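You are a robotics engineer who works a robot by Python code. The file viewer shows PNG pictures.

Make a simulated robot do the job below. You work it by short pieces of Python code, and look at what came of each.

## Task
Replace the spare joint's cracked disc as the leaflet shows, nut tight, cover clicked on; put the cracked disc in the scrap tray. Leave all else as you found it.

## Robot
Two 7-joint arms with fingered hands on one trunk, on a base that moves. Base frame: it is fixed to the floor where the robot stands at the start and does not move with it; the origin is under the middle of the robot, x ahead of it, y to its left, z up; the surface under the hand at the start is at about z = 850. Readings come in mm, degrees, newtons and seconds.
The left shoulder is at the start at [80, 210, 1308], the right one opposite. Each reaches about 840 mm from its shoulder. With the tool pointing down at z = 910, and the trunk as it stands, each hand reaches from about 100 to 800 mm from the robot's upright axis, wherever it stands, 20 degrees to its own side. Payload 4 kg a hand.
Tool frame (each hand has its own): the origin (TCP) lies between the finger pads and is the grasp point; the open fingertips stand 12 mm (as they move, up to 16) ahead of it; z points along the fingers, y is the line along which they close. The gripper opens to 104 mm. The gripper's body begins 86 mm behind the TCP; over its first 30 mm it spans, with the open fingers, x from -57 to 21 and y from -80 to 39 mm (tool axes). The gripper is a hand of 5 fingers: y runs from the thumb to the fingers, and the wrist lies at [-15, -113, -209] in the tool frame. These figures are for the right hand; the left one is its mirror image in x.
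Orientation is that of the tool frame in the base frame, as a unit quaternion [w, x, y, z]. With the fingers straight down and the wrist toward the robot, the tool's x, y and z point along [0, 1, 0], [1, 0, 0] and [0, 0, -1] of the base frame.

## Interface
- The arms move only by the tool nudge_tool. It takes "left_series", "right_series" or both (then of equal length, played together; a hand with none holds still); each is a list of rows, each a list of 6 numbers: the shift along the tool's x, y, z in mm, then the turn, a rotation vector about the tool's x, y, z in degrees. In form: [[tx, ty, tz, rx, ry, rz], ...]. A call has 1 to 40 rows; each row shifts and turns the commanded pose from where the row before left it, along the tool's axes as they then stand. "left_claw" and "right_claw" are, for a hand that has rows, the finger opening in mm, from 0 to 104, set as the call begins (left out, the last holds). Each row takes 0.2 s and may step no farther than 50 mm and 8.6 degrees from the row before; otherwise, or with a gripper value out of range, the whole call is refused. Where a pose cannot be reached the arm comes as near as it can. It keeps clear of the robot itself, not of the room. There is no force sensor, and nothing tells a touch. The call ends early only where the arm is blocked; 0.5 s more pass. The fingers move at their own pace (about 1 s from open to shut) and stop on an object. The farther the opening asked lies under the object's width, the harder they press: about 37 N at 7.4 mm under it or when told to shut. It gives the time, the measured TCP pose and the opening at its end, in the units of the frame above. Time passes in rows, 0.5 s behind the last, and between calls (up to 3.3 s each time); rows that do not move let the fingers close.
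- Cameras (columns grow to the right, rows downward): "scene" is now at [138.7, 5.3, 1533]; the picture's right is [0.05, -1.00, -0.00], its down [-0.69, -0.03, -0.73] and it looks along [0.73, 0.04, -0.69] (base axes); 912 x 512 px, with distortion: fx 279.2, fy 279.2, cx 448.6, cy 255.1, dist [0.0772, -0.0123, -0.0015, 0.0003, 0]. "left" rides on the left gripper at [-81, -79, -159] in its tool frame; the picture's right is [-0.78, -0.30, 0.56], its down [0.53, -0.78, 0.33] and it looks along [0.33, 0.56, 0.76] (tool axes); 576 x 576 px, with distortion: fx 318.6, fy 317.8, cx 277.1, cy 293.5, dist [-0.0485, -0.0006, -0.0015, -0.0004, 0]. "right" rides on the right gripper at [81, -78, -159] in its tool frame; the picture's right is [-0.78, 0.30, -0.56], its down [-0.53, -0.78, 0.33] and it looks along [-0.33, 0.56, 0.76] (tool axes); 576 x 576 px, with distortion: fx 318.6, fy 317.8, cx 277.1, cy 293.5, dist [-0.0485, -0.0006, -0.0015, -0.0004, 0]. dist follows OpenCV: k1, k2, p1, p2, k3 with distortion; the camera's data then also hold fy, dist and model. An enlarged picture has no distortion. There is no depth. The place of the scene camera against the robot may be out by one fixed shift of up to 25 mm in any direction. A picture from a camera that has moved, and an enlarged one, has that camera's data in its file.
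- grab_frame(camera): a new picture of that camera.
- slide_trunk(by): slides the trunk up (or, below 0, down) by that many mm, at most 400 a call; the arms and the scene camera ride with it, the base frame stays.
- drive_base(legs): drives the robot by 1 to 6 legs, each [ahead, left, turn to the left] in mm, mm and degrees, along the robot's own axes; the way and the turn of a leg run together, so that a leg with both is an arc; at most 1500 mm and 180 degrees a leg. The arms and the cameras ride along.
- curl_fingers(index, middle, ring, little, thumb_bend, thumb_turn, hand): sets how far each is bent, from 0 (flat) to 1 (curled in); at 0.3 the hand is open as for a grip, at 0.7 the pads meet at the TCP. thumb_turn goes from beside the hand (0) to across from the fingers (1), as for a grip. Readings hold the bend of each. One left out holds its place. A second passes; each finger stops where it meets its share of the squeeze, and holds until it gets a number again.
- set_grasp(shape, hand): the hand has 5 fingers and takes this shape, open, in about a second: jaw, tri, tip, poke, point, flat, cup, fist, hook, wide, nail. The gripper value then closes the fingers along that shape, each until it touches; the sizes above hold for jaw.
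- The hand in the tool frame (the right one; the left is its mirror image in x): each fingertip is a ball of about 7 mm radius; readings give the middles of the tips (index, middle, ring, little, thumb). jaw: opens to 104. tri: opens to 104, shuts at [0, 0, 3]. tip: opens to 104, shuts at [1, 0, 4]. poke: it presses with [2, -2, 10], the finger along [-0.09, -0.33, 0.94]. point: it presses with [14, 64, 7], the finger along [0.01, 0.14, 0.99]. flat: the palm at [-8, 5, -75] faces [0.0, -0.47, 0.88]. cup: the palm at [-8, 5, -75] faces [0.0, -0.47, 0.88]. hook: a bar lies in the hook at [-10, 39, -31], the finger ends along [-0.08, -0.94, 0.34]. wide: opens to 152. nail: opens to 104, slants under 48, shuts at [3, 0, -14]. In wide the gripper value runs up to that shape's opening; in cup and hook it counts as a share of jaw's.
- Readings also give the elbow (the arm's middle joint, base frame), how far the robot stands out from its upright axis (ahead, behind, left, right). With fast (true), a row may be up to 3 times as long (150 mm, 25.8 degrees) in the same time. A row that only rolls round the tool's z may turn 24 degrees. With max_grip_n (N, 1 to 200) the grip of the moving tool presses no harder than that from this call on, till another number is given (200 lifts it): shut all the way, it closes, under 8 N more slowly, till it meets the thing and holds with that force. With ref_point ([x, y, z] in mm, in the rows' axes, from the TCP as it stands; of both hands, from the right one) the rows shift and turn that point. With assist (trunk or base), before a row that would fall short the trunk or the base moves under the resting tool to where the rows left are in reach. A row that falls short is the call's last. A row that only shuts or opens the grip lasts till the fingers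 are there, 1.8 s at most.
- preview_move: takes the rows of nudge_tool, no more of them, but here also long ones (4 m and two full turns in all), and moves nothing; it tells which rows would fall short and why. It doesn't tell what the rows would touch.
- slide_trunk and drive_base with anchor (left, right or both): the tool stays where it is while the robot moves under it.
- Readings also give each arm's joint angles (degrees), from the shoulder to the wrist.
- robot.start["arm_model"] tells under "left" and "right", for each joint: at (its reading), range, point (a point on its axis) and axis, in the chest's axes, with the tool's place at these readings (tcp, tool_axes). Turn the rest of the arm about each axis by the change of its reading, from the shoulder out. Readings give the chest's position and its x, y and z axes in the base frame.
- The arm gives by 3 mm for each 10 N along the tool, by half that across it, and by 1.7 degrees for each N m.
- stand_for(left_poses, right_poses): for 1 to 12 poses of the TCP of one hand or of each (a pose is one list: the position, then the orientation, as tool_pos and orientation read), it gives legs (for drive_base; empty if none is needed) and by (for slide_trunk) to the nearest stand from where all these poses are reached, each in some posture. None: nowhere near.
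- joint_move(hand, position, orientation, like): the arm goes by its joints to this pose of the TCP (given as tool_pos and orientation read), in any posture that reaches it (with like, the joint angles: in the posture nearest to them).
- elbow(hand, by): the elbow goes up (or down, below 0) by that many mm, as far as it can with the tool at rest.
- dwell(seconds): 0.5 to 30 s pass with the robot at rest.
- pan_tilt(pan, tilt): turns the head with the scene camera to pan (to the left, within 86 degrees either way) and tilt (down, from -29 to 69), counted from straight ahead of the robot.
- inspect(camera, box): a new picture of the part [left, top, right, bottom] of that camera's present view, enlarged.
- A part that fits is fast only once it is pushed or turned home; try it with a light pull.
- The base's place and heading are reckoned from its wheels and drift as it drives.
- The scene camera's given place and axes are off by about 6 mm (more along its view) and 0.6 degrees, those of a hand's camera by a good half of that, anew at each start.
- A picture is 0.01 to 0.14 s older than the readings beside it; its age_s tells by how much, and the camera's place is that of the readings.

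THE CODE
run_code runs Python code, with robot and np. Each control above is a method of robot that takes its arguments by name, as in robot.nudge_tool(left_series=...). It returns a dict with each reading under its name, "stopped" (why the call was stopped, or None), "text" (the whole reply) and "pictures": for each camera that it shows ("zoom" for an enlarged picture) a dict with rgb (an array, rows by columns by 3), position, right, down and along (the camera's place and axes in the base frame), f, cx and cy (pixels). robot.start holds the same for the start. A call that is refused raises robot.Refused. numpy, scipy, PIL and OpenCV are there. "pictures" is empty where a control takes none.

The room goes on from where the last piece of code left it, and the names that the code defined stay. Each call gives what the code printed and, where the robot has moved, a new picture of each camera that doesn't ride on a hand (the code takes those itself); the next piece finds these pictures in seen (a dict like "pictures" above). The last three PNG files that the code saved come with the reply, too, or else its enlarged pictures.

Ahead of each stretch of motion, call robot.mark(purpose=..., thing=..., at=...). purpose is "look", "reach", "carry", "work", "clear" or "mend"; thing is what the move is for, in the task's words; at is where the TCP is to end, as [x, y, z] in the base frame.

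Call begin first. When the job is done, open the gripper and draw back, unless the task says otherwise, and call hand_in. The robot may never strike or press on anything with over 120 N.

Request:
begin()

```text
The code runs in /workdir/runs/start0.
time_s: 0.0
left_tool_pos: [413.2, 190.8, 1088.0]
left_orientation: [-0.001, 0.707, 0.707, -0.002]
left_width: 103.8
left_shape: jaw
left_bend: [0.3, 0.3, 0.3, 0.3, 0.3, 0.97]
left_fingertips: [[-6.3, 57.7, 2.8], [11.2, 59.8, 4.2], [28.6, 60.0, -0.3], [43.6, 57.4, -19.0], [-0.4, -58.9, 2.1]]
left_joint angles: [-1.0, 22.3, 0.2, 130.1, -0.6, -115.3, 0.4]
left_elbow: [172.6, 210.5, 1022.2]
right_tool_pos: [541.6, -179.9, 1081.3]
right_orientation: [-0.001, 0.707, 0.707, -0.001]
right_width: 103.6
right_shape: jaw
right_bend: [0.3, 0.3, 0.3, 0.3, 0.3, 0.97]
right_fingertips: [[6.8, 58.2, 3.6], [-11.4, 59.6, 3.5], [-27.5, 59.0, 0.2], [-42.6, 56.4, -18.8], [-0.2, -58.6, 2.1]]
right_joint angles: [5.1, 36.9, -9.7, 102.0, 3.1, -101.4, 6.3]
right_elbow: [242.2, -227.9, 1056.9]
trunk travel left (down, up): [-683.0, 157.0]
robot x, y, heading: [-2.2, -1.2, -0.0]
stands out: [618.0, 270.0, 276.0, 280.0]
chest position: [2.2, 1.0, 1308.0]
chest axes: [[1.0, 0.0, -0.0024], [0.0, 1.0, 0.0], [0.0024, 0.0, 1.0]]
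head pan, tilt: [2.9, 43.3]
at 0 s; pictures: scene
```

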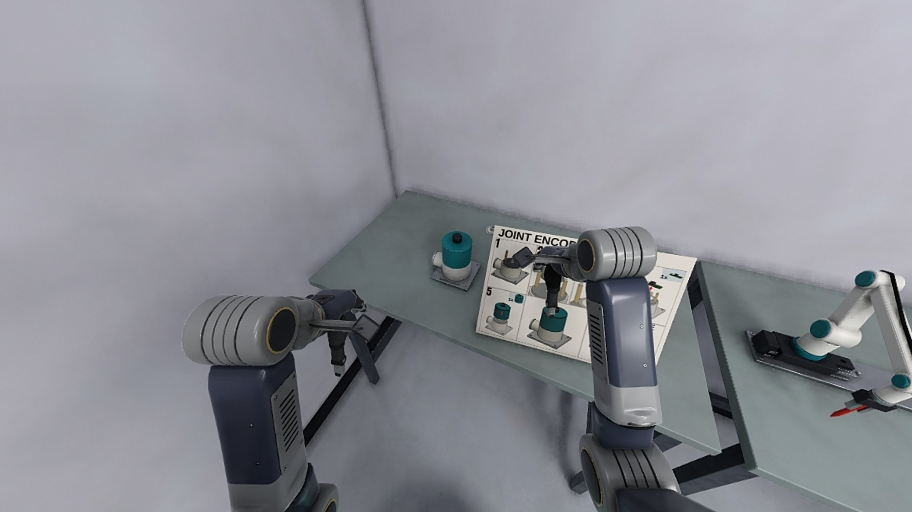

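```python
import numpy as np, cv2
from PIL import Image
print(robot.start.keys())
print(robot.start['arm_model'])
def save(p,name):
    Image.fromarray(np.asarray(p['rgb']).astype(np.uint8)).save(name)
r=robot.inspect(camera='scene',box=[410,200,710,400]); save(r['pictures']['zoom'],'a.png')
print({k:(v if k!='rgb' else v.shape) for k,v in r['pictures']['zoom'].items()})
r=robot.grab_frame(camera='right'); save(r['pictures']['right'],'b.png')
print({k:(v if k!='rgb' else v.shape) for k,v in r['pictures']['right'].items()})
r=robot.grab_frame(camera='left'); save(r['pictures']['left'],'c.png')
print(r['text'])
```

```text
dict_keys(['stopped', 'text', 'time_s', 'left_tool_pos', 'left_orientation', 'left_width', 'left_shape', 'left_bend', 'left_fingertips', 'left_joint angles', 'left_elbow', 'right_tool_pos', 'right_orientation', 'right_width', 'right_shape', 'right_bend', 'right_fingertips', 'right_joint angles', 'right_elbow', 'trunk travel left (down, up)', 'robot x, y, heading', 'stands out', 'chest position', 'chest axes', 'head pan, tilt', 'pictures', 'arm_model'])
{'left': {'at': [-0.96, 22.31, 0.16, 130.07, -0.59, -115.31, 0.36], 'range': [[-107.0, 107.0], [-66.0, 124.0], [-147.0, 147.0], [2.0, 147.0], [-164.0, 164.0], [-115.0, 115.0], [-172.0, 172.0]], 'point': [[76.7, 210.0, 70.3], [76.9, 210.0, 0.3], [111.2, 209.4, -82.9], [172.9, 208.4, -284.6], [199.5, 208.1, -190.2], [293.6, 207.0, -9.3], [336.0, 207.0, -65.0]], 'axis': [[-0.0024, 0.0, 1.0], [-0.0167, -0.9999, 0.0], [-0.3818, 0.0064, 0.9242], [-0.0141, -0.9999, 0.0011], [-0.4615, 0.0056, -0.8871], [-0.0049, -1.0, -0.0037], [-0.6047, 0.0001, 0.7964]], 'slides': [False, False, False, False, False, False, False], 'tcp': [407.9, 191.9, -218.1], 'tool_axes': [[0.0, 1.0, -0.0001], [1.0, 0.0, 0.0036], [0.0036, -0.0001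, -1.0]]}, 'right': {'at': [5.06, 36.87, -9.67, 102.02, 3.07, -101.39, 6.27], 'range': [[-107.0, 107.0], [-66.0, 124.0], [-147.0, 147.0], [2.0, 147.0], [-164.0, 164.0], [-115.0, 115.0], [-172.0, 172.0]], 'point': [[76.7, -210.0, 70.3], [76.9, -210.0, 0.3], [130.9, -214.7, -71.6], [240.8, -227.8, -251.2], [288.8, -216.9, -166.3], [422.7, -195.2, -14.0], [465.0, -195.1, -69.8]], 'axis': [[0.0024, 0.0, -1.0], [-0.0881, -0.9961, -0.0002], [0.5996, -0.0529, -0.7986], [0.0468, -0.9938, 0.1009], [0.6566, 0.1067, 0.7466], [0.0871, -0.994, 0.0655], [0.6048, 0.0005, -0.7964]], 'slides': [False, False, False, False, False, False, False], 'tcp': [537.0, -180.0, -222.8], 'tool_axes': [[-0.0002, 1.0, 0.0005], [1.0, 0.0002, 0.0037], [0.0037, 0.0005, -1.0]]}}
{'position': array([ 138.7,    5.3, 1533. ]), 'right': array([ 5.030e-02, -9.987e-01, -1.000e-04]), 'down': array([-0.6865, -0.0345, -0.7263]), 'along': array([ 0.7254,  0.0366, -0.6873]), 'f': 727.9, 'cx': 183.0, 'cy': 142.7, 'age_s': 0.013, 'rgb': (514, 912, 3)}
{'position': array([ 466.3,  -98.4, 1241.5]), 'right': array([ 0.2968, -0.7755,  0.5572]), 'down': array([-0.7772, -0.5352, -0.331 ]), 'along': array([ 0.5548, -0.3348, -0.7616]), 'f': 318.6, 'cx': 277.1, 'cy': 293.5, 'fy': 317.8, 'dist': array([-0.0485, -0.0006, -0.0015, -0.0004,  0.    ]), 'model': 'radial', 'age_s': 0.021, 'rgb': (576, 576, 3)}
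taken
at 0 s; pictures: a.png, b.png, c.png
```

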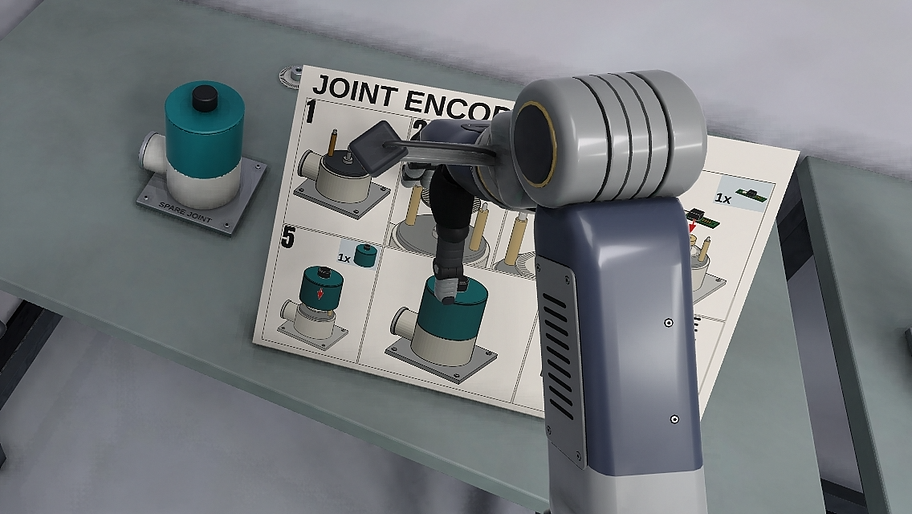

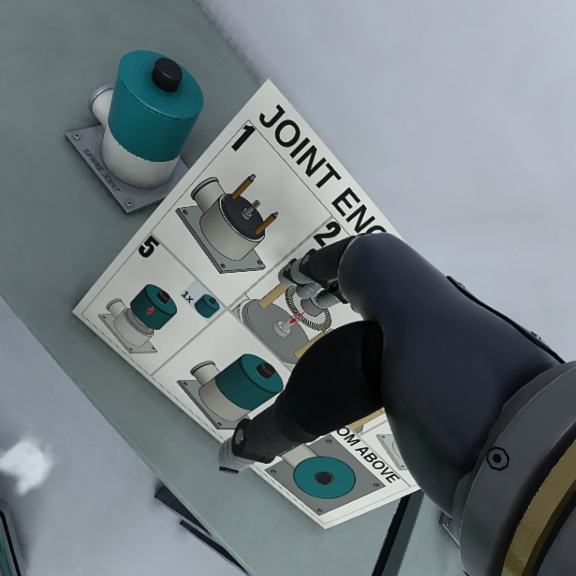

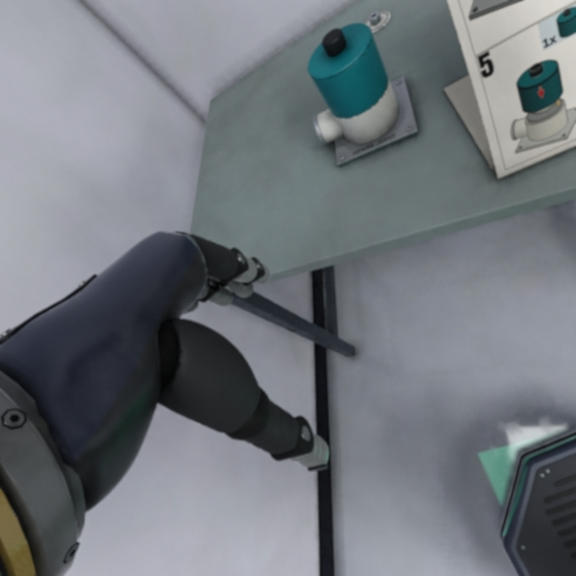

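```python
r=robot.inspect(camera='scene',box=[420,210,520,300]); save(r['pictures']['zoom'],'a.png')
r=robot.inspect(camera='scene',box=[640,230,912,512]); save(r['pictures']['zoom'],'b.png')
r=robot.inspect(camera='left',box=[280,0,480,200]); save(r['pictures']['zoom'],'c.png')
```

```text
at 0 s; pictures: a.png, b.png, c.png
```

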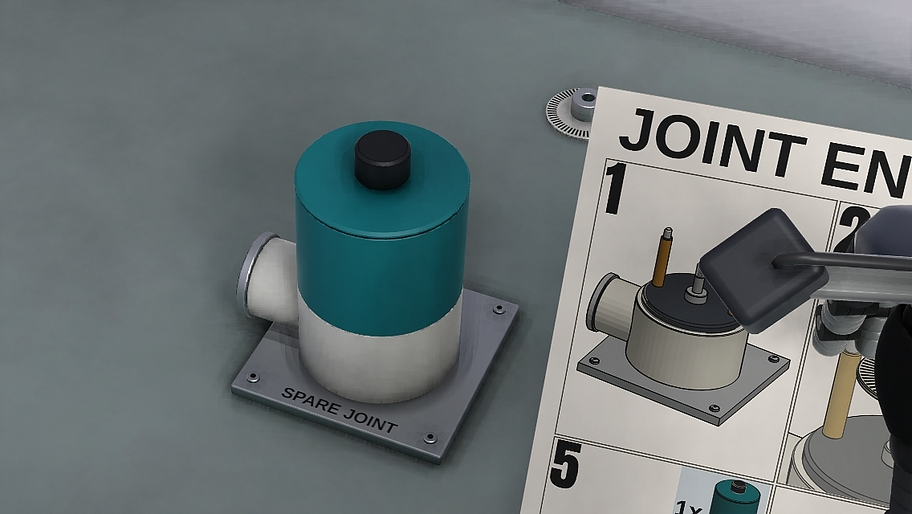

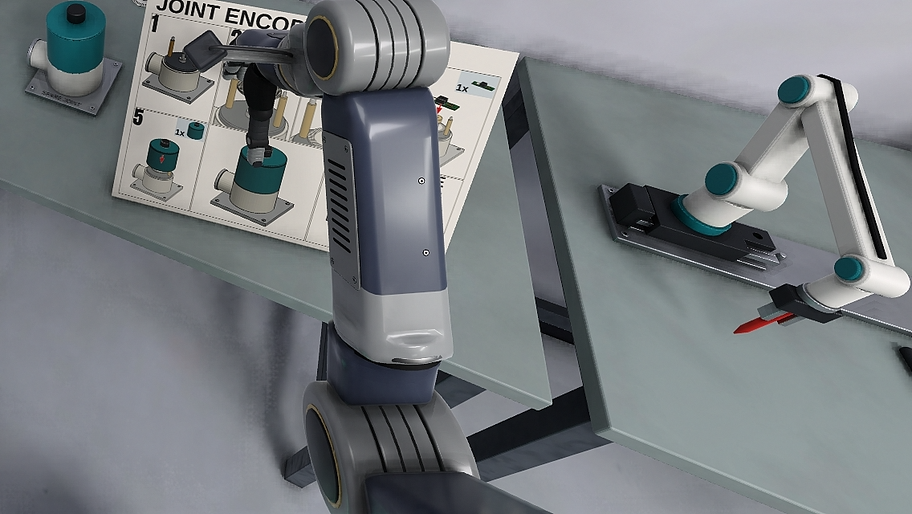

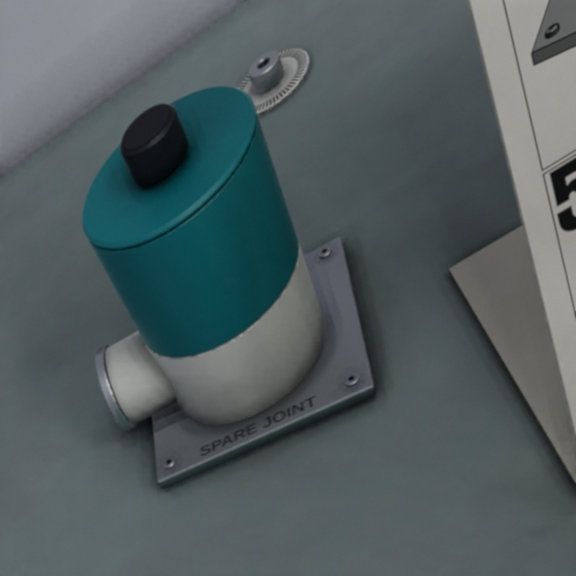

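```python
from scipy.spatial.transform import Rotation as Rot
def ray(p,u,v):
    if 'dist' in p and p.get('dist') is not None:
        K=np.array([[p['f'],0,p['cx']],[0,p.get('fy',p['f']),p['cy']],[0,0,1]])
        x,y=cv2.undistortPointsIter(np.array([[[u,v]]],float),K,np.array(p['dist'],float),None,None,(3,100,1e-9))[0,0]
    else:
        x=(u-p['cx'])/p['f']; y=(v-p['cy'])/p['f']
    d=np.array(p['along'])+x*np.array(p['right'])+y*np.array(p['down'])
    return np.array(p['position'],float),d/np.linalg.norm(d)
def onz(p,u,v,z):
    o,d=ray(p,u,v); return o+d*(z-o[2])/d[2]
def proj(p,X):
    X=np.atleast_2d(X)-np.array(p['position'])
    c=np.stack([X@np.array(p['right']),X@np.array(p['down']),X@np.array(p['along'])],1)
    if 'dist' in p and p.get('dist') is not None:
        K=np.array([[p['f'],0,p['cx']],[0,p.get('fy',p['f']),p['cy']],[0,0,1]])
        return cv2.projectPoints(c,np.zeros(3),np.zeros(3),K,np.array(p['dist'],float))[0][:,0]
    return np.stack([p['cx']+p['f']*c[:,0]/c[:,2],p['cy']+p['f']*c[:,1]/c[:,2]],1)
def tri(*obs):
    A=np.zeros((3,3));b=np.zeros(3);rs=[]
    for p,u,v in obs:
        o,d=ray(p,u,v);M=np.eye(3)-np.outer(d,d);A+=M;b+=M@o;rs.append((o,M))
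    X=np.linalg.solve(A,b)
    return X,[round(float(np.linalg.norm(M@(X-o))),2) for o,M in rs]
np.set_printoptions(precision=2,suppress=True)
S0=robot.start['pictures']['scene']
for n,(u,v) in dict(tl=(407,190),fl=(309,279),fr=(720,451),br=(691,260),j1=(431,278),j2=(467,291),j3=(481,264),disc=(491,229),l1=(476,331),l2=(655,375)).items():
    print(n,onz(S0,u,v,850))
R0=robot.grab_frame(camera='right')['pictures']['right']
L0=robot.grab_frame(camera='left')['pictures']['left']
print('knob',tri((S0,457,237),(R0,168,71),(L0,333,39)))
print('plate fl',tri((S0,431,278),(R0,66,135),(L0,337,165)))
print('plate fr',tri((S0,467,291),(R0,127,212),(L0,418,130)))
print('leaf tl',tri((S0,494,225),(R0,268,79)))
print('leaf bl',tri((S0,476,331),(R0,72,315),(L0,498,178)))
```

```text
tl [1292.53  258.55  850.  ]
fl [725.08 483.69 850.  ]
fr [ 327.78 -516.57  850.  ]
br [ 874.99 -766.63  850.  ]
j1 [747.71  93.73 850.  ]
j2 [699.14 -24.06 850.  ]
j3 [820.64 -71.86 850.  ]
disc [1017.17 -117.51  850.  ]
l1 [559.61 -48.93 850.  ]
l2 [ 469.86 -468.07  850.  ]
knob (array([ 786.99,   10.08, 1007.83]), [10.26, 6.29, 6.08])
plate fl (array([764.48,  93.36, 849.79]), [12.45, 4.24, 9.04])
plate fr (array([712.73, -25.99, 854.18]), [13.27, 5.54, 7.88])
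leaf tl (array([ 688.9 ,  -81.95, 1123.31]), [6.54, 6.54])
leaf bl (array([571.76, -50.4 , 845.51]), [8.03, 0.72, 8.35])
at 0 s; pictures: none, as the robot has not moved
```

```python
def q2R(q): return Rot.from_quat([q[1],q[2],q[3],q[0]]).as_matrix()
def R2q(R):
    q=Rot.from_matrix(R).as_quat(); return [q[3],q[0],q[1],q[2]]
def Rz(a): return Rot.from_euler('z',a,degrees=True).as_matrix()
RD=np.array([[0,1,0],[1,0,0],[0,0,-1.]]).T
ST=dict(robot.start)
def upd(r):
    for k,v in r.items():
        if k not in('pictures','text'): ST[k]=v
    return r
def pose(h): return np.array(ST[h+'_tool_pos'],float),q2R(ST[h+'_orientation'])
CMD={h:pose(h) for h in('left','right')}
def rows_for(start,wps,step=40,rstep=7.5):
    p,R=start; rows=[]
    for w in wps:
        P,Q=np.array(w[0],float),(w[1] if w[1] is not None else R)
        st=w[2] if len(w)>2 else step
        rv=Rot.from_matrix(R.T@Q).as_rotvec()
        n=int(max(1,np.ceil(np.linalg.norm(P-p)/st),np.ceil(np.degrees(np.linalg.norm(rv))/rstep)))
        p0,R0_=p,R
        for i in range(1,n+1):
            pn=p0+(P-p0)*i/n; Rn=R0_@Rot.from_rotvec(rv*i/n).as_matrix()
            rows.append([float(x) for x in list(R.T@(pn-p))+list(np.degrees(Rot.from_matrix(R.T@Rn).as_rotvec()))])
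            p,R=pn,Rn
    return rows,(p,R)
rows,end=rows_for(CMD['right'],[([250,-400,1060],Rz(-45)@RD)])
print(robot.preview_move(right_series=rows)['text'])
```

```text
every row is in reach
right fingertips at the last pose, as now bent (base frame): [[295.0, -437.0, 1058.0], [283.0, -449.0, 1057.0], [271.0, -461.0, 1061.0], [259.0, -471.0, 1080.0], [208.0, -358.0, 1059.0]]
at 0 s; pictures: scene
```

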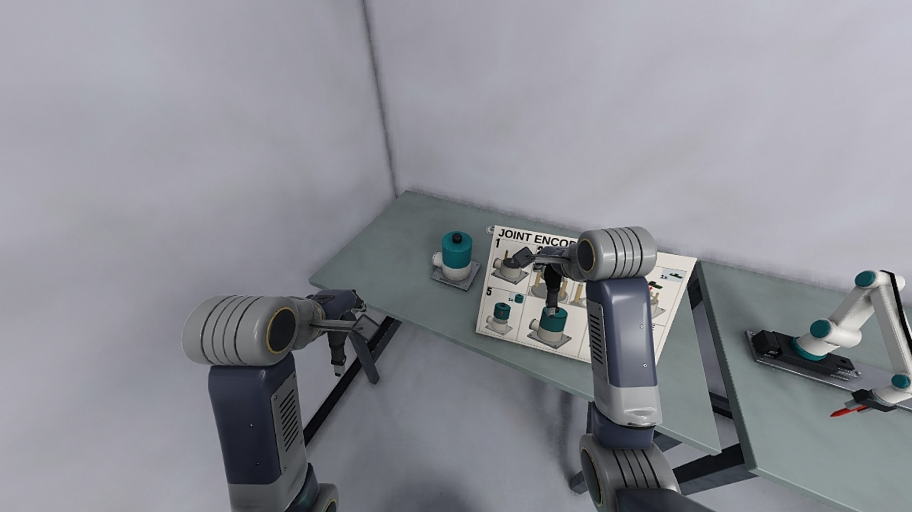

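```python
def move(h,wps,claw=None,step=40,rstep=7.5,hold=0,**kw):
    rows,end=rows_for(CMD[h],wps,step,rstep)
    rows+= [[0]*6]*hold
    assert len(rows)<=40,len(rows)
    a={h+'_series':rows}
    if claw is not None: a[h+'_claw']=claw
    a.update(kw)
    r=upd(robot.nudge_tool(**a))
    p,R=pose(h)
    if r['stopped']:
        print('STOPPED',r['stopped']); CMD[h]=(p,R)
    else: CMD[h]=end
    print(h,'pos',p,'err',p-end[0],'rot err',np.degrees(Rot.from_matrix(R@end[1].T).as_rotvec()),'w',ST[h+'_width'],'t',ST['time_s'])
    return r
robot.mark(purpose='look',thing='leaflet',at=[250,-400,1060])
r=move('right',[([250,-400,1060],Rz(-45)@RD)])
print(r['text'])
r=upd(robot.pan_tilt(pan=-25,tilt=43))
S1=robot.grab_frame(camera='scene')['pictures']['scene']
print({k:v for k,v in S1.items() if k!='rgb'})
```

```text
right pos [ 252.1 -398.3 1062.7] err [2.1 1.7 2.7] rot err [ 0.09 -0.21  0.03] w 103.7 t 2.5
time_s: 2.5
left_tool_pos: [412.4, 190.5, 1087.7]
left_orientation: [-0.001, 0.707, 0.707, -0.002]
left_width: 103.8
left_shape: jaw
left_bend: [0.3, 0.3, 0.3, 0.3, 0.3, 0.97]
left_fingertips: [[-6.3, 57.7, 2.8], [11.2, 59.8, 4.2], [28.6, 60.0, -0.3], [43.6, 57.4, -19.0], [-0.4, -58.9, 2.1]]
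left_joint angles: [-1.0, 22.4, 0.1, 129.8, -0.6, -115.3, 0.4]
left_elbow: [177.0, 208.8, 1025.9]
right_tool_pos: [252.1, -398.3, 1062.7]
right_orientation: [0.0, 0.924, 0.383, 0.002]
right_width: 103.7
right_shape: jaw
right_bend: [0.3, 0.3, 0.3, 0.3, 0.3, 0.97]
right_fingertips: [[6.8, 58.2, 3.6], [-11.4, 59.6, 3.5], [-27.5, 59.0, 0.2], [-42.6, 56.4, -18.8], [-0.2, -58.6, 2.1]]
right_joint angles: [38.7, 3.8, 18.0, 144.1, 6.8, -111.2, -7.5]
right_elbow: [84.4, -206.3, 1008.0]
right joints allow a turn about the tool's z of: [0.0, -10.0]
trunk travel left (down, up): [-683.0, 157.0]
robot x, y, heading: [-2.2, -1.2, -0.0]
stands out: [489.0, 270.0, 275.0, 479.0]
chest position: [1.3, -1.1, 1307.6]
chest axes: [[1.0, 0.0, -0.0012], [0.0, 1.0, 0.0004], [0.0012, -0.0004, 1.0]]
head pan, tilt: [2.9, 43.3]
{'position': array([ 128. ,  -44.9, 1533.8]), 'right': array([-0.42, -0.91,  0.  ]), 'down': array([-0.62,  0.29, -0.73]), 'along': array([ 0.66, -0.31, -0.68]), 'f': 279.2, 'cx': 448.6, 'cy': 255.1, 'fy': 279.2, 'dist': array([ 0.08, -0.01, -0.  ,  0.  ,  0.  ]), 'model': 'radial', 'age_s': 0.023}
at 4 s; pictures: scene
```

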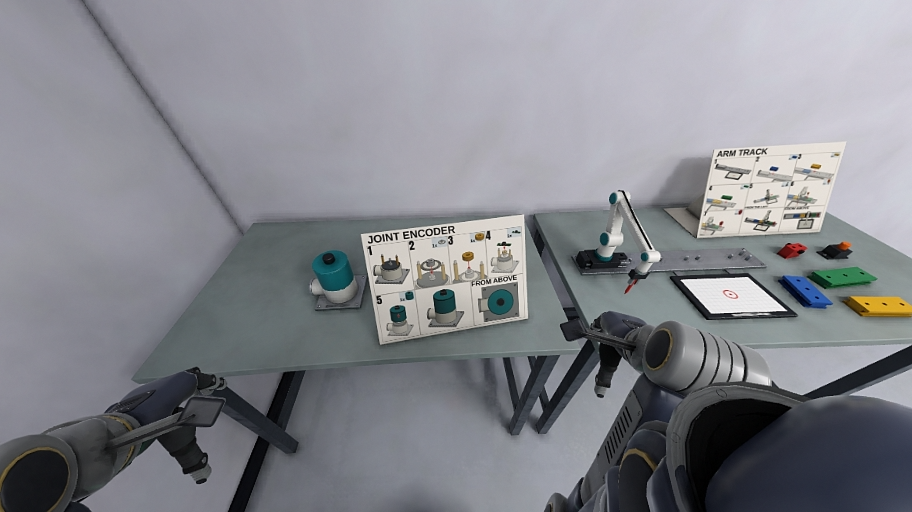

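```python
r=robot.inspect(camera='scene',box=[350,205,540,350]); save(r['pictures']['zoom'],'a.png')
r=robot.inspect(camera='scene',box=[360,230,455,295]); save(r['pictures']['zoom'],'b.png')
r=robot.inspect(camera='scene',box=[440,222,535,287]); save(r['pictures']['zoom'],'c.png')
```

```text
at 4 s; pictures: a.png, b.png, c.png
```

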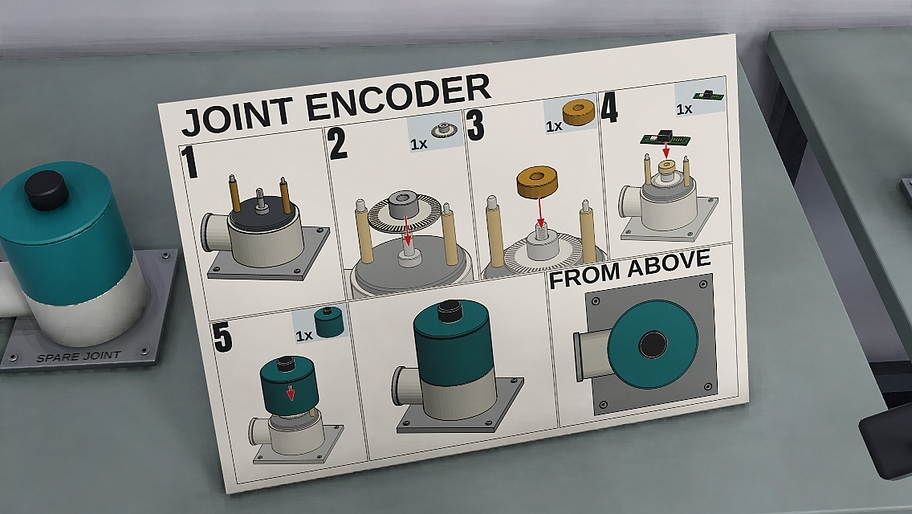

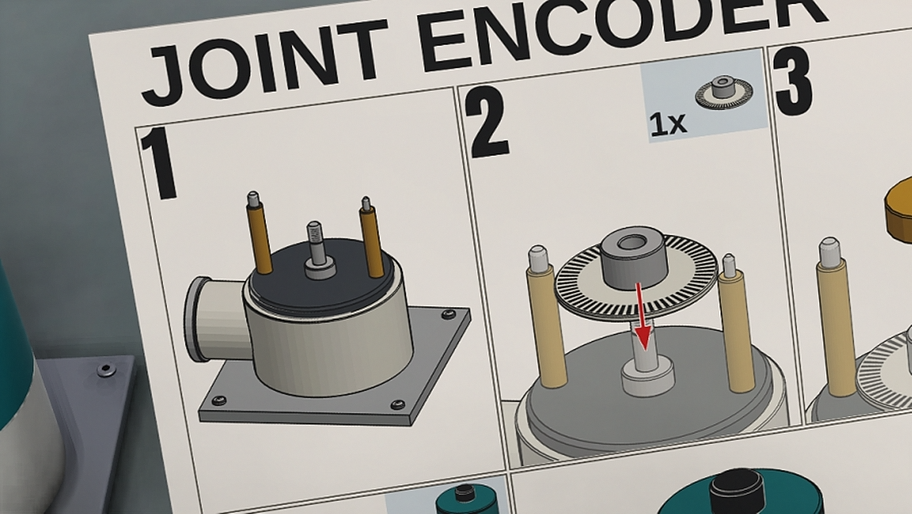

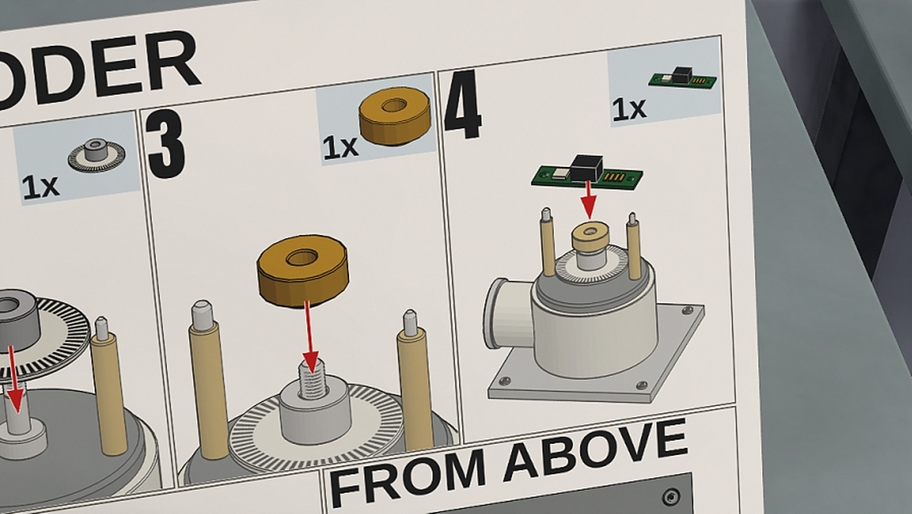

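```python
r=robot.inspect(camera='scene',box=[370,280,470,345]); save(r['pictures']['zoom'],'a.png')
r=robot.inspect(camera='scene',box=[560,130,912,350]); save(r['pictures']['zoom'],'b.png')
r=robot.inspect(camera='scene',box=[480,235,530,280]); save(r['pictures']['zoom'],'c.png')
for n,(u,v) in dict(tl=(252,222),fl=(133,379),fr=(575,349),br=(525,217),l1=(380,344),l2=(528,318),j1=(314,309),j2=(360,307)).items():
    print(n,onz(S1,u,v,850))
print(tri((S1,361,235),(S0,494,225)),tri((S1,524,215),(S0,699,258)))
```

```text
tl [1292.57  270.44  850.  ]
fl [717.54 484.49 850.  ]
fr [ 329.48 -500.78  850.  ]
br [ 868.93 -740.83  850.  ]
l1 [555.16 -42.98 850.  ]
l2 [ 456.14 -449.04  850.  ]
j1 [748.16 101.12 850.  ]
j2 [698.08 -20.12 850.  ]
(array([ 672.3 ,  -75.19, 1127.38]), [2.3, 2.3]) (array([ 537.06, -423.58, 1166.02]), [2.16, 2.16])
at 4 s; pictures: a.png, b.png, c.png
```

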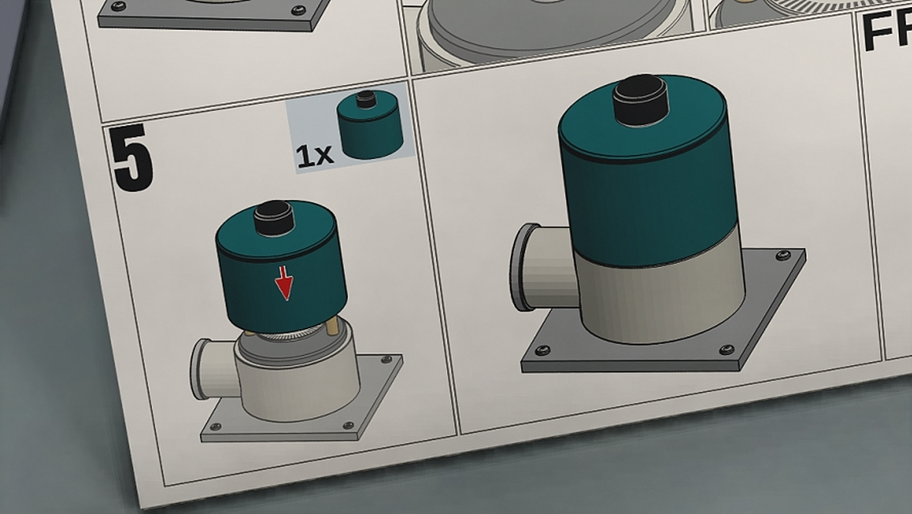

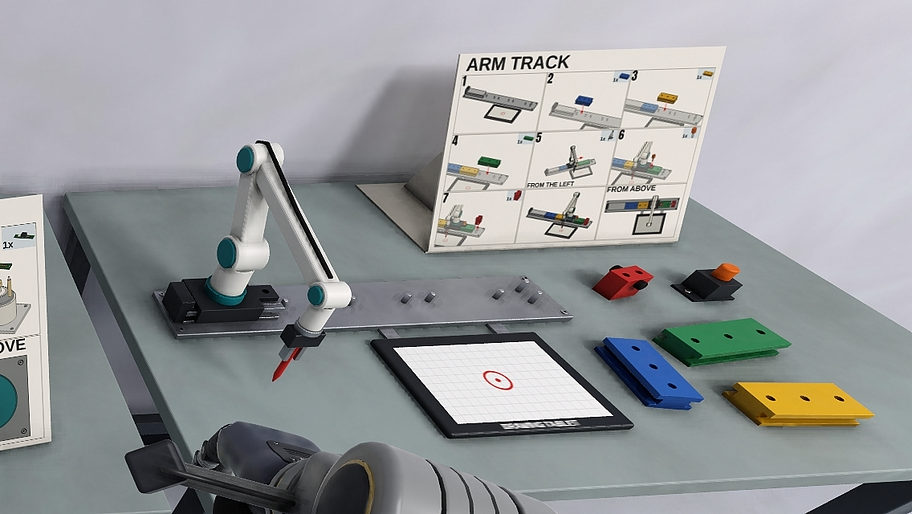

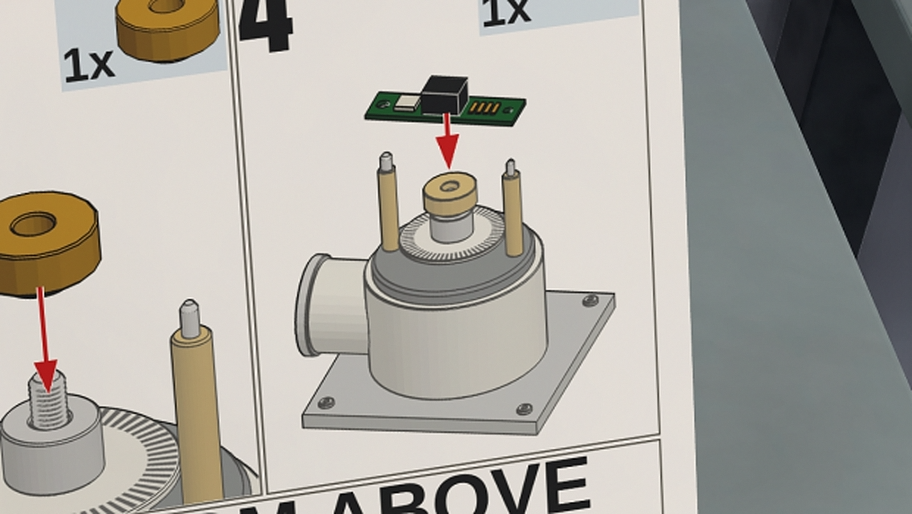

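```python
TH=-21.6
def uv(X): return Rz(-TH)@np.array(X,float)
for n,(p,u,v,z) in dict(sk1=(S1,303,372,0),sk2=(S1,248,510,0),sk3=(S0,402,322,0),sk4=(S0,308,445,0),foot=(S1,293,452,0),foot0=(S0,376,383,0),foot2=(S1,514,434,0),fl=(S1,133,379,850),fr=(S1,575,349,850),tl=(S1,252,222,850),br=(S1,525,217,850),l1=(S1,380,344,850),l2=(S1,528,318,850)).items():
    print(n,uv(onz(p,u,v,z)))
print(uv([787,10,1007]),uv([685,-80,1123]),uv(onz(S1,524,215,1123)),uv([1017,-117,850]))
print(uv(onz(L0,445,87,852)),uv(onz(L0,498,178,852)))
r=robot.inspect(camera='scene',box=[100,200,400,512]); save(r['pictures']['zoom'],'a.png')
r=robot.inspect(camera='right',box=[0,0,576,576]); save(r['pictures']['zoom'],'b.png')
```

```text
sk1 [889.21 755.23   0.  ]
sk2 [355.18 780.99   0.  ]
sk3 [916.38 740.57   0.  ]
sk4 [196.24 787.97   0.  ]
foot [529.26 677.34   0.  ]
foot0 [540.31 668.55   0.  ]
foot2 [ 529.65 -325.19    0.  ]
fl [488.8  714.61 850.  ]
fr [ 490.69 -344.32  850.  ]
tl [1102.24  727.27  850.  ]
br [1080.63 -368.93  850.  ]
l1 [532.   164.41 850.  ]
l2 [ 589.41 -249.59  850.  ]
[ 728.05  299.01 1007.  ] [ 666.35  177.78 1123.  ] [ 712.   -219.19 1123.  ] [988.65 265.6  850.  ]
[747.53 188.99 852.  ] [555.32 166.42 852.  ]
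at 4 s; pictures: a.png, b.png
```

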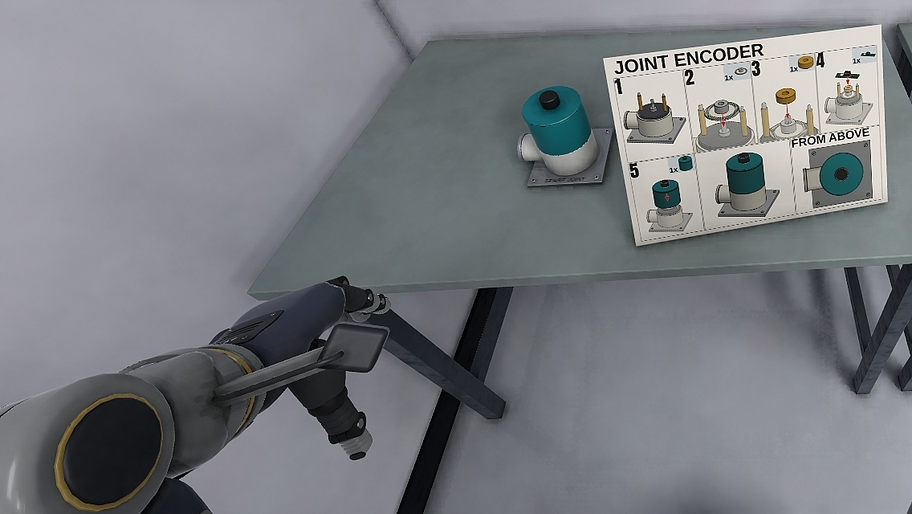

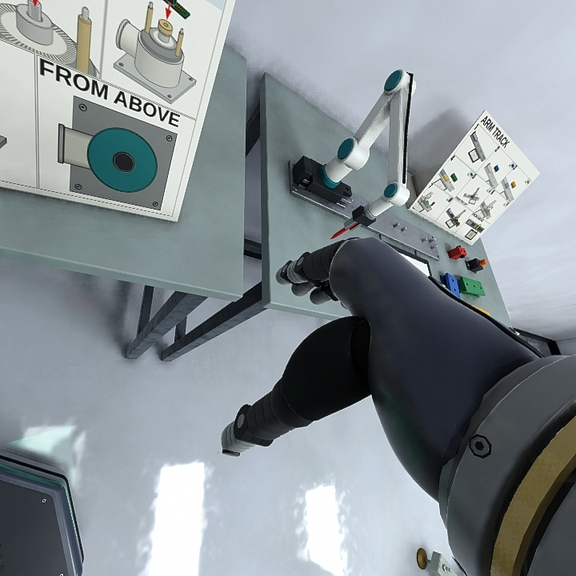

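```python
from scipy.optimize import least_squares
AM=robot.start['arm_model']
def fk(h,q):
    m=AM[h]; R=np.eye(3); t=np.zeros(3); pts=[];axs=[]
    for i in range(7):
        a=np.array(m['axis'][i]); a=a/np.linalg.norm(a); p=np.array(m['point'][i])
        pts.append(R@p+t); axs.append(R@a)
        Ri=Rot.from_rotvec(a*np.radians(q[i]-m['at'][i])).as_matrix()
        t=R@(p-Ri@p)+t; R=R@Ri
    return R@np.array(m['tcp'])+t, R@np.array(m['tool_axes']).T, np.array(pts),np.array(axs)
def ik(h,P,Q,q0,w=0.02):
    rg=np.array(AM[h]['range']); q0=np.clip(q0,rg[:,0]+.5,rg[:,1]-.5)
    def f(q):
        p,R,_,_=fk(h,q)
        return np.r_[p-P,300*Rot.from_matrix(R@Q.T).as_rotvec(),w*(q-q0)]
    s=least_squares(f,q0,bounds=(rg[:,0],rg[:,1]))
    return s.x,np.linalg.norm(s.fun[:6])
p,R,_,_=fk('right',ST['right_joint angles']); print(p+ST['chest position'],R2q(R))
for (su,sv,cz) in [(240,330,1308),(280,300,1308),(280,300,1400),(300,300,1308)]:
    print('stand',su,sv,cz)
    for h,name,X,yaws in [('left','nut',(728,299,950),(-75,-45,0,30)),('left','knob',(728,299,1090),(-30,)),('left','disc',(989,266,865),(-20,)),('right','nut',(728,299,950),(-45,0,30))]:
        for y in yaws:
            q,e=ik(h,np.array(X)-[su,sv,cz],Rz(y)@RD,AM[h]['at'])
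            print(h,name,y,np.round(q),round(e,1),'elbow',np.round(fk(h,q)[2][3]+[su,sv,cz]))
```

```text
[ 250.55 -397.88 1063.09] [np.float64(0.000365467091694923), np.float64(0.9229767018217248), np.float64(0.38484862287771276), np.float64(0.002326326981254051)]
stand 240 330 1308
left nut -75 [-15.  31.  -5.  78.  32. -86. -51.] 0.0 elbow [ 453.  507. 1042.]
left nut -45 [-16.  24. -10.  89.  15. -77. -17.] 0.0 elbow [ 419.  514. 1027.]
left nut 0 [-26.  25. -15.  88. -17. -84.  39.] 0.0 elbow [ 416.  497. 1028.]
left nut 30 [-33.  32. -15.  77. -28. -98.  70.] 0.0 elbow [ 440.  465. 1044.]
left knob -30 [ -22.   40.   -9.   98.    6. -100.    3.] 0.0 elbow [ 483.  478. 1065.]
left disc -20 [-21.  67.  -2.   2.  -0. -28.   3.] 50.3 elbow [ 567.  444. 1172.]
right nut -45 [ -24.   31.  -21.   81.  -28. -106.   78.] 0.0 elbow [ 446.  169. 1041.]
right nut 0 [-11.  19. -22.  96. -13. -83.  32.] 0.0 elbow [ 399.  129. 1019.]
right nut 30 [ -4.  19. -19.  96.  10. -77.  -5.] 0.0 elbow [ 396.  118. 1018.]
stand 280 300 1308
left nut -75 [-11.  23.  -6.  89.  33. -91. -51.] 0.0 elbow [ 457.  493. 1025.]
left nut -45 [-13.  16. -10. 100.  16. -80. -19.] 0.0 elbow [ 419.  499. 1014.]
left nut 0 [-24.  16. -16. 100. -19. -86.  37.] 0.0 elbow [ 418.  490. 1015.]
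left nut 30 [ -31.   24.  -17.   90.  -30. -102.   68.] 0.0 elbow [ 448.  461. 1026.]
left knob -30 [ -19.   34.   -9.  109.    6. -106.    2.] 0.0 elbow [ 501.  464. 1049.]
left disc -20 [-20.  66.  -0.   2.   0. -30.  -0.] 10.2 elbow [ 608.  420. 1169.]
right nut -45 [ -29.   29.  -22.   83.  -28. -111.   84.] 0.0 elbow [ 475.  147. 1038.]
right nut 0 [-15.  16. -26. 100. -17. -86.  39.] 0.0 elbow [ 425.  100. 1016.]
right nut 30 [ -7.  14. -22. 102.   5. -78.   2.] 0.0 elbow [ 415.   90. 1013.]
stand 280 300 1400
left nut -75 [-11.  18.  -6.  78.  34. -76. -60.] 0.0 elbow [ 430.  499. 1109.]
left nut -45 [-13.   9. -11.  88.  16. -63. -24.] 0.0 elbow [ 388.  507. 1101.]
left nut 0 [-22.  10. -17.  88. -21. -69.  43.] 0.0 elbow [ 388.  504. 1101.]
left nut 30 [-30.  18. -18.  78. -31. -87.  77.] 0.0 elbow [ 426.  477. 1109.]
left knob -30 [-17.  19. -12. 106.   4. -88.   1.] 0.0 elbow [ 437.  490. 1111.]
left disc -20 [-20.  58.  -2.   2.   1. -20.   1.] 48.7 elbow [ 586.  428. 1224.]
right nut -45 [-29.  24. -24.  72. -27. -97.  93.] 0.0 elbow [ 454.  133. 1119.]
right nut 0 [-14.  10. -26.  88. -20. -69.  44.] 0.0 elbow [ 392.   90. 1102.]
right nut 30 [ -7.   8. -22.  90.   4. -60.  -1.] 0.0 elbow [ 380.   85. 1101.]
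stand 300 300 1308
left nut -75 [-11.  20.  -7.  94.  33. -91. -50.] 0.0 elbow [ 461.  497. 1020.]
left nut -45 [-13.  12. -11. 103.  14. -81. -18.] 0.0 elbow [ 423.  503. 1011.]
left nut 0 [-24.  13. -18. 103. -20. -87.  38.] 0.0 elbow [ 425.  495. 1012.]
left nut 30 [ -32.   21.  -18.   93.  -31. -104.   69.] 0.0 elbow [ 458.  467. 1022.]
left knob -30 [ -20.   32.  -10.  113.    5. -108.    4.] 0.0 elbow [ 512.  465. 1043.]
left disc -20 [-20.  61.  -1.  11.   0. -35.   1.] 0.1 elbow [ 614.  422. 1146.]
right nut -45 [ -30.   27.  -24.   87.  -29. -113.   85.] 0.0 elbow [ 485.  142. 1033.]
right nut 0 [-16.  14. -27. 103. -18. -88.  40.] 0.0 elbow [ 431.   96. 1013.]
right nut 30 [ -8.  11. -23. 106.   3. -79.   2.] 0.0 elbow [ 418.   87. 1010.]
at 4 s; pictures: none, as the robot has not moved
```

```python
goal=Rz(TH)@np.array([290,310,0.])
d=goal[:2]-np.array(ST['robot x, y, heading'][:2])
half=np.radians(TH)/2
leg=(Rz(-TH/2)[:2,:2]@d)*half/np.sin(half)
print(goal,leg)
robot.mark(purpose='reach',thing='spare joint',at=list(goal+Rz(TH)@np.array([412,190,1088.])))
r=upd(robot.drive_base(legs=[[float(leg[0]),float(leg[1]),TH]]))
print(r['text'])
r=upd(robot.pan_tilt(pan=-5,tilt=50))
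CMD={h:pose(h) for h in('left','right')}
print(uv(list(ST['robot x, y, heading'][:2])+[0]))
```

```text
[383.75 181.47   0.  ] [346.94 253.26]
time_s: 6.9
left_tool_pos: [841.4, 219.0, 1087.7]
left_orientation: [-0.002, 0.825, 0.565, -0.001]
left_width: 103.8
left_shape: jaw
left_bend: [0.3, 0.3, 0.3, 0.3, 0.3, 0.97]
left_fingertips: [[-6.3, 57.7, 2.8], [11.2, 59.8, 4.2], [28.6, 60.0, -0.3], [43.6, 57.4, -19.0], [-0.4, -58.9, 2.1]]
left_joint angles: [-1.0, 22.5, 0.1, 129.7, -0.6, -115.3, 0.4]
left_elbow: [624.7, 322.1, 1023.4]
right_tool_pos: [479.6, -273.0, 1062.5]
right_orientation: [0.0, 0.978, 0.208, 0.001]
right_width: 103.7
right_shape: jaw
right_bend: [0.3, 0.3, 0.3, 0.3, 0.3, 0.97]
right_fingertips: [[6.8, 58.2, 3.6], [-11.4, 59.6, 3.5], [-27.5, 59.0, 0.2], [-42.6, 56.4, -18.8], [-0.2, -58.6, 2.1]]
right_joint angles: [38.5, 3.9, 17.7, 144.0, 6.4, -111.3, -7.4]
right_elbow: [392.1, -33.2, 1009.6]
trunk travel left (down, up): [-683.0, 157.0]
robot x, y, heading: [385.7, 190.0, -21.0]
stands out: [490.0, 270.0, 276.0, 478.0]
chest position: [388.6, 187.2, 1308.1]
chest axes: [[0.9326, -0.3608, -0.0023], [0.3608, 0.9326, -0.0001], [0.0022, -0.0007, 1.0]]
head pan, tilt: [-24.9, 42.9]
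[288.76 318.68   0.  ]
at 8 s; pictures: scene
```

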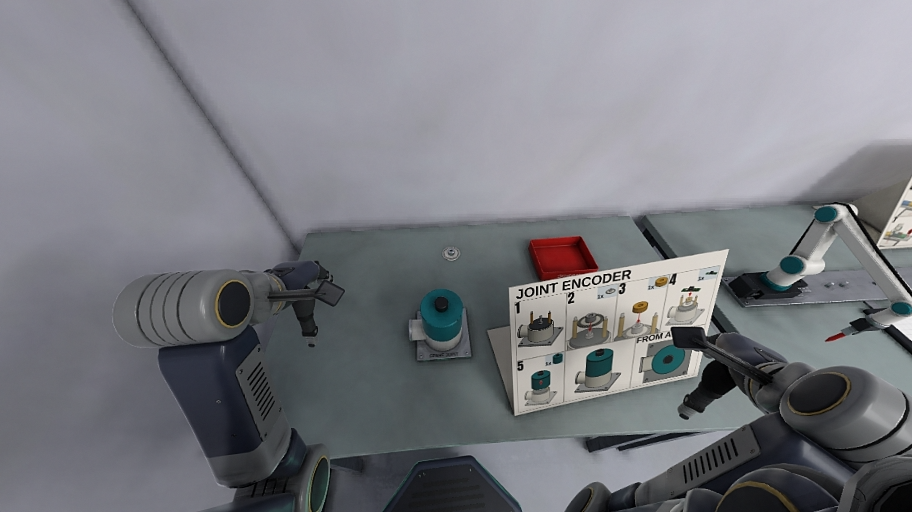

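```python
S2=robot.grab_frame(camera='scene')['pictures']['scene']
Zt=robot.inspect(camera='scene',box=[510,220,620,300])['pictures']['zoom']; save(Zt,'a.png')
Zd=robot.inspect(camera='scene',box=[420,235,480,275])['pictures']['zoom']; save(Zd,'b.png')
Zj=robot.inspect(camera='scene',box=[390,280,500,370])['pictures']['zoom']; save(Zj,'c.png')
for n,(p,u,v,z) in dict(t1=(S2,530,241,875),t2=(S2,581,237,875),t3=(S2,598,268,875),t4=(S2,542,279,875),disc=(S2,451,255,852),knob=(S2,441,301,1007),ltl=(S2,509,287,1123),ltr=(S2,728,250,1123),lbl=(S2,515,415,850),foot=(S2,487,329,850),edge=(S2,450,447,850),base=(S2,445,458,300)).items():
    print(n,uv(onz(p,u,v,z)))
```

```text
t1 [993.44  10.26 875.  ]
t2 [ 997.03 -150.54  875.  ]
t3 [ 874.91 -151.65  875.  ]
t4 [849.11  15.29 875.  ]
disc [975.27 259.25 852.  ]
knob [ 722.13  302.64 1007.  ]
ltl [ 671.91  188.17 1123.  ]
ltr [ 721.95 -211.13 1123.  ]
lbl [533.42 162.78 850.  ]
foot [724.4  188.16 850.  ]
edge [489.99 302.15 850.  ]
base [519.66 315.3  300.  ]
at 8 s; pictures: a.png, b.png, c.png
```

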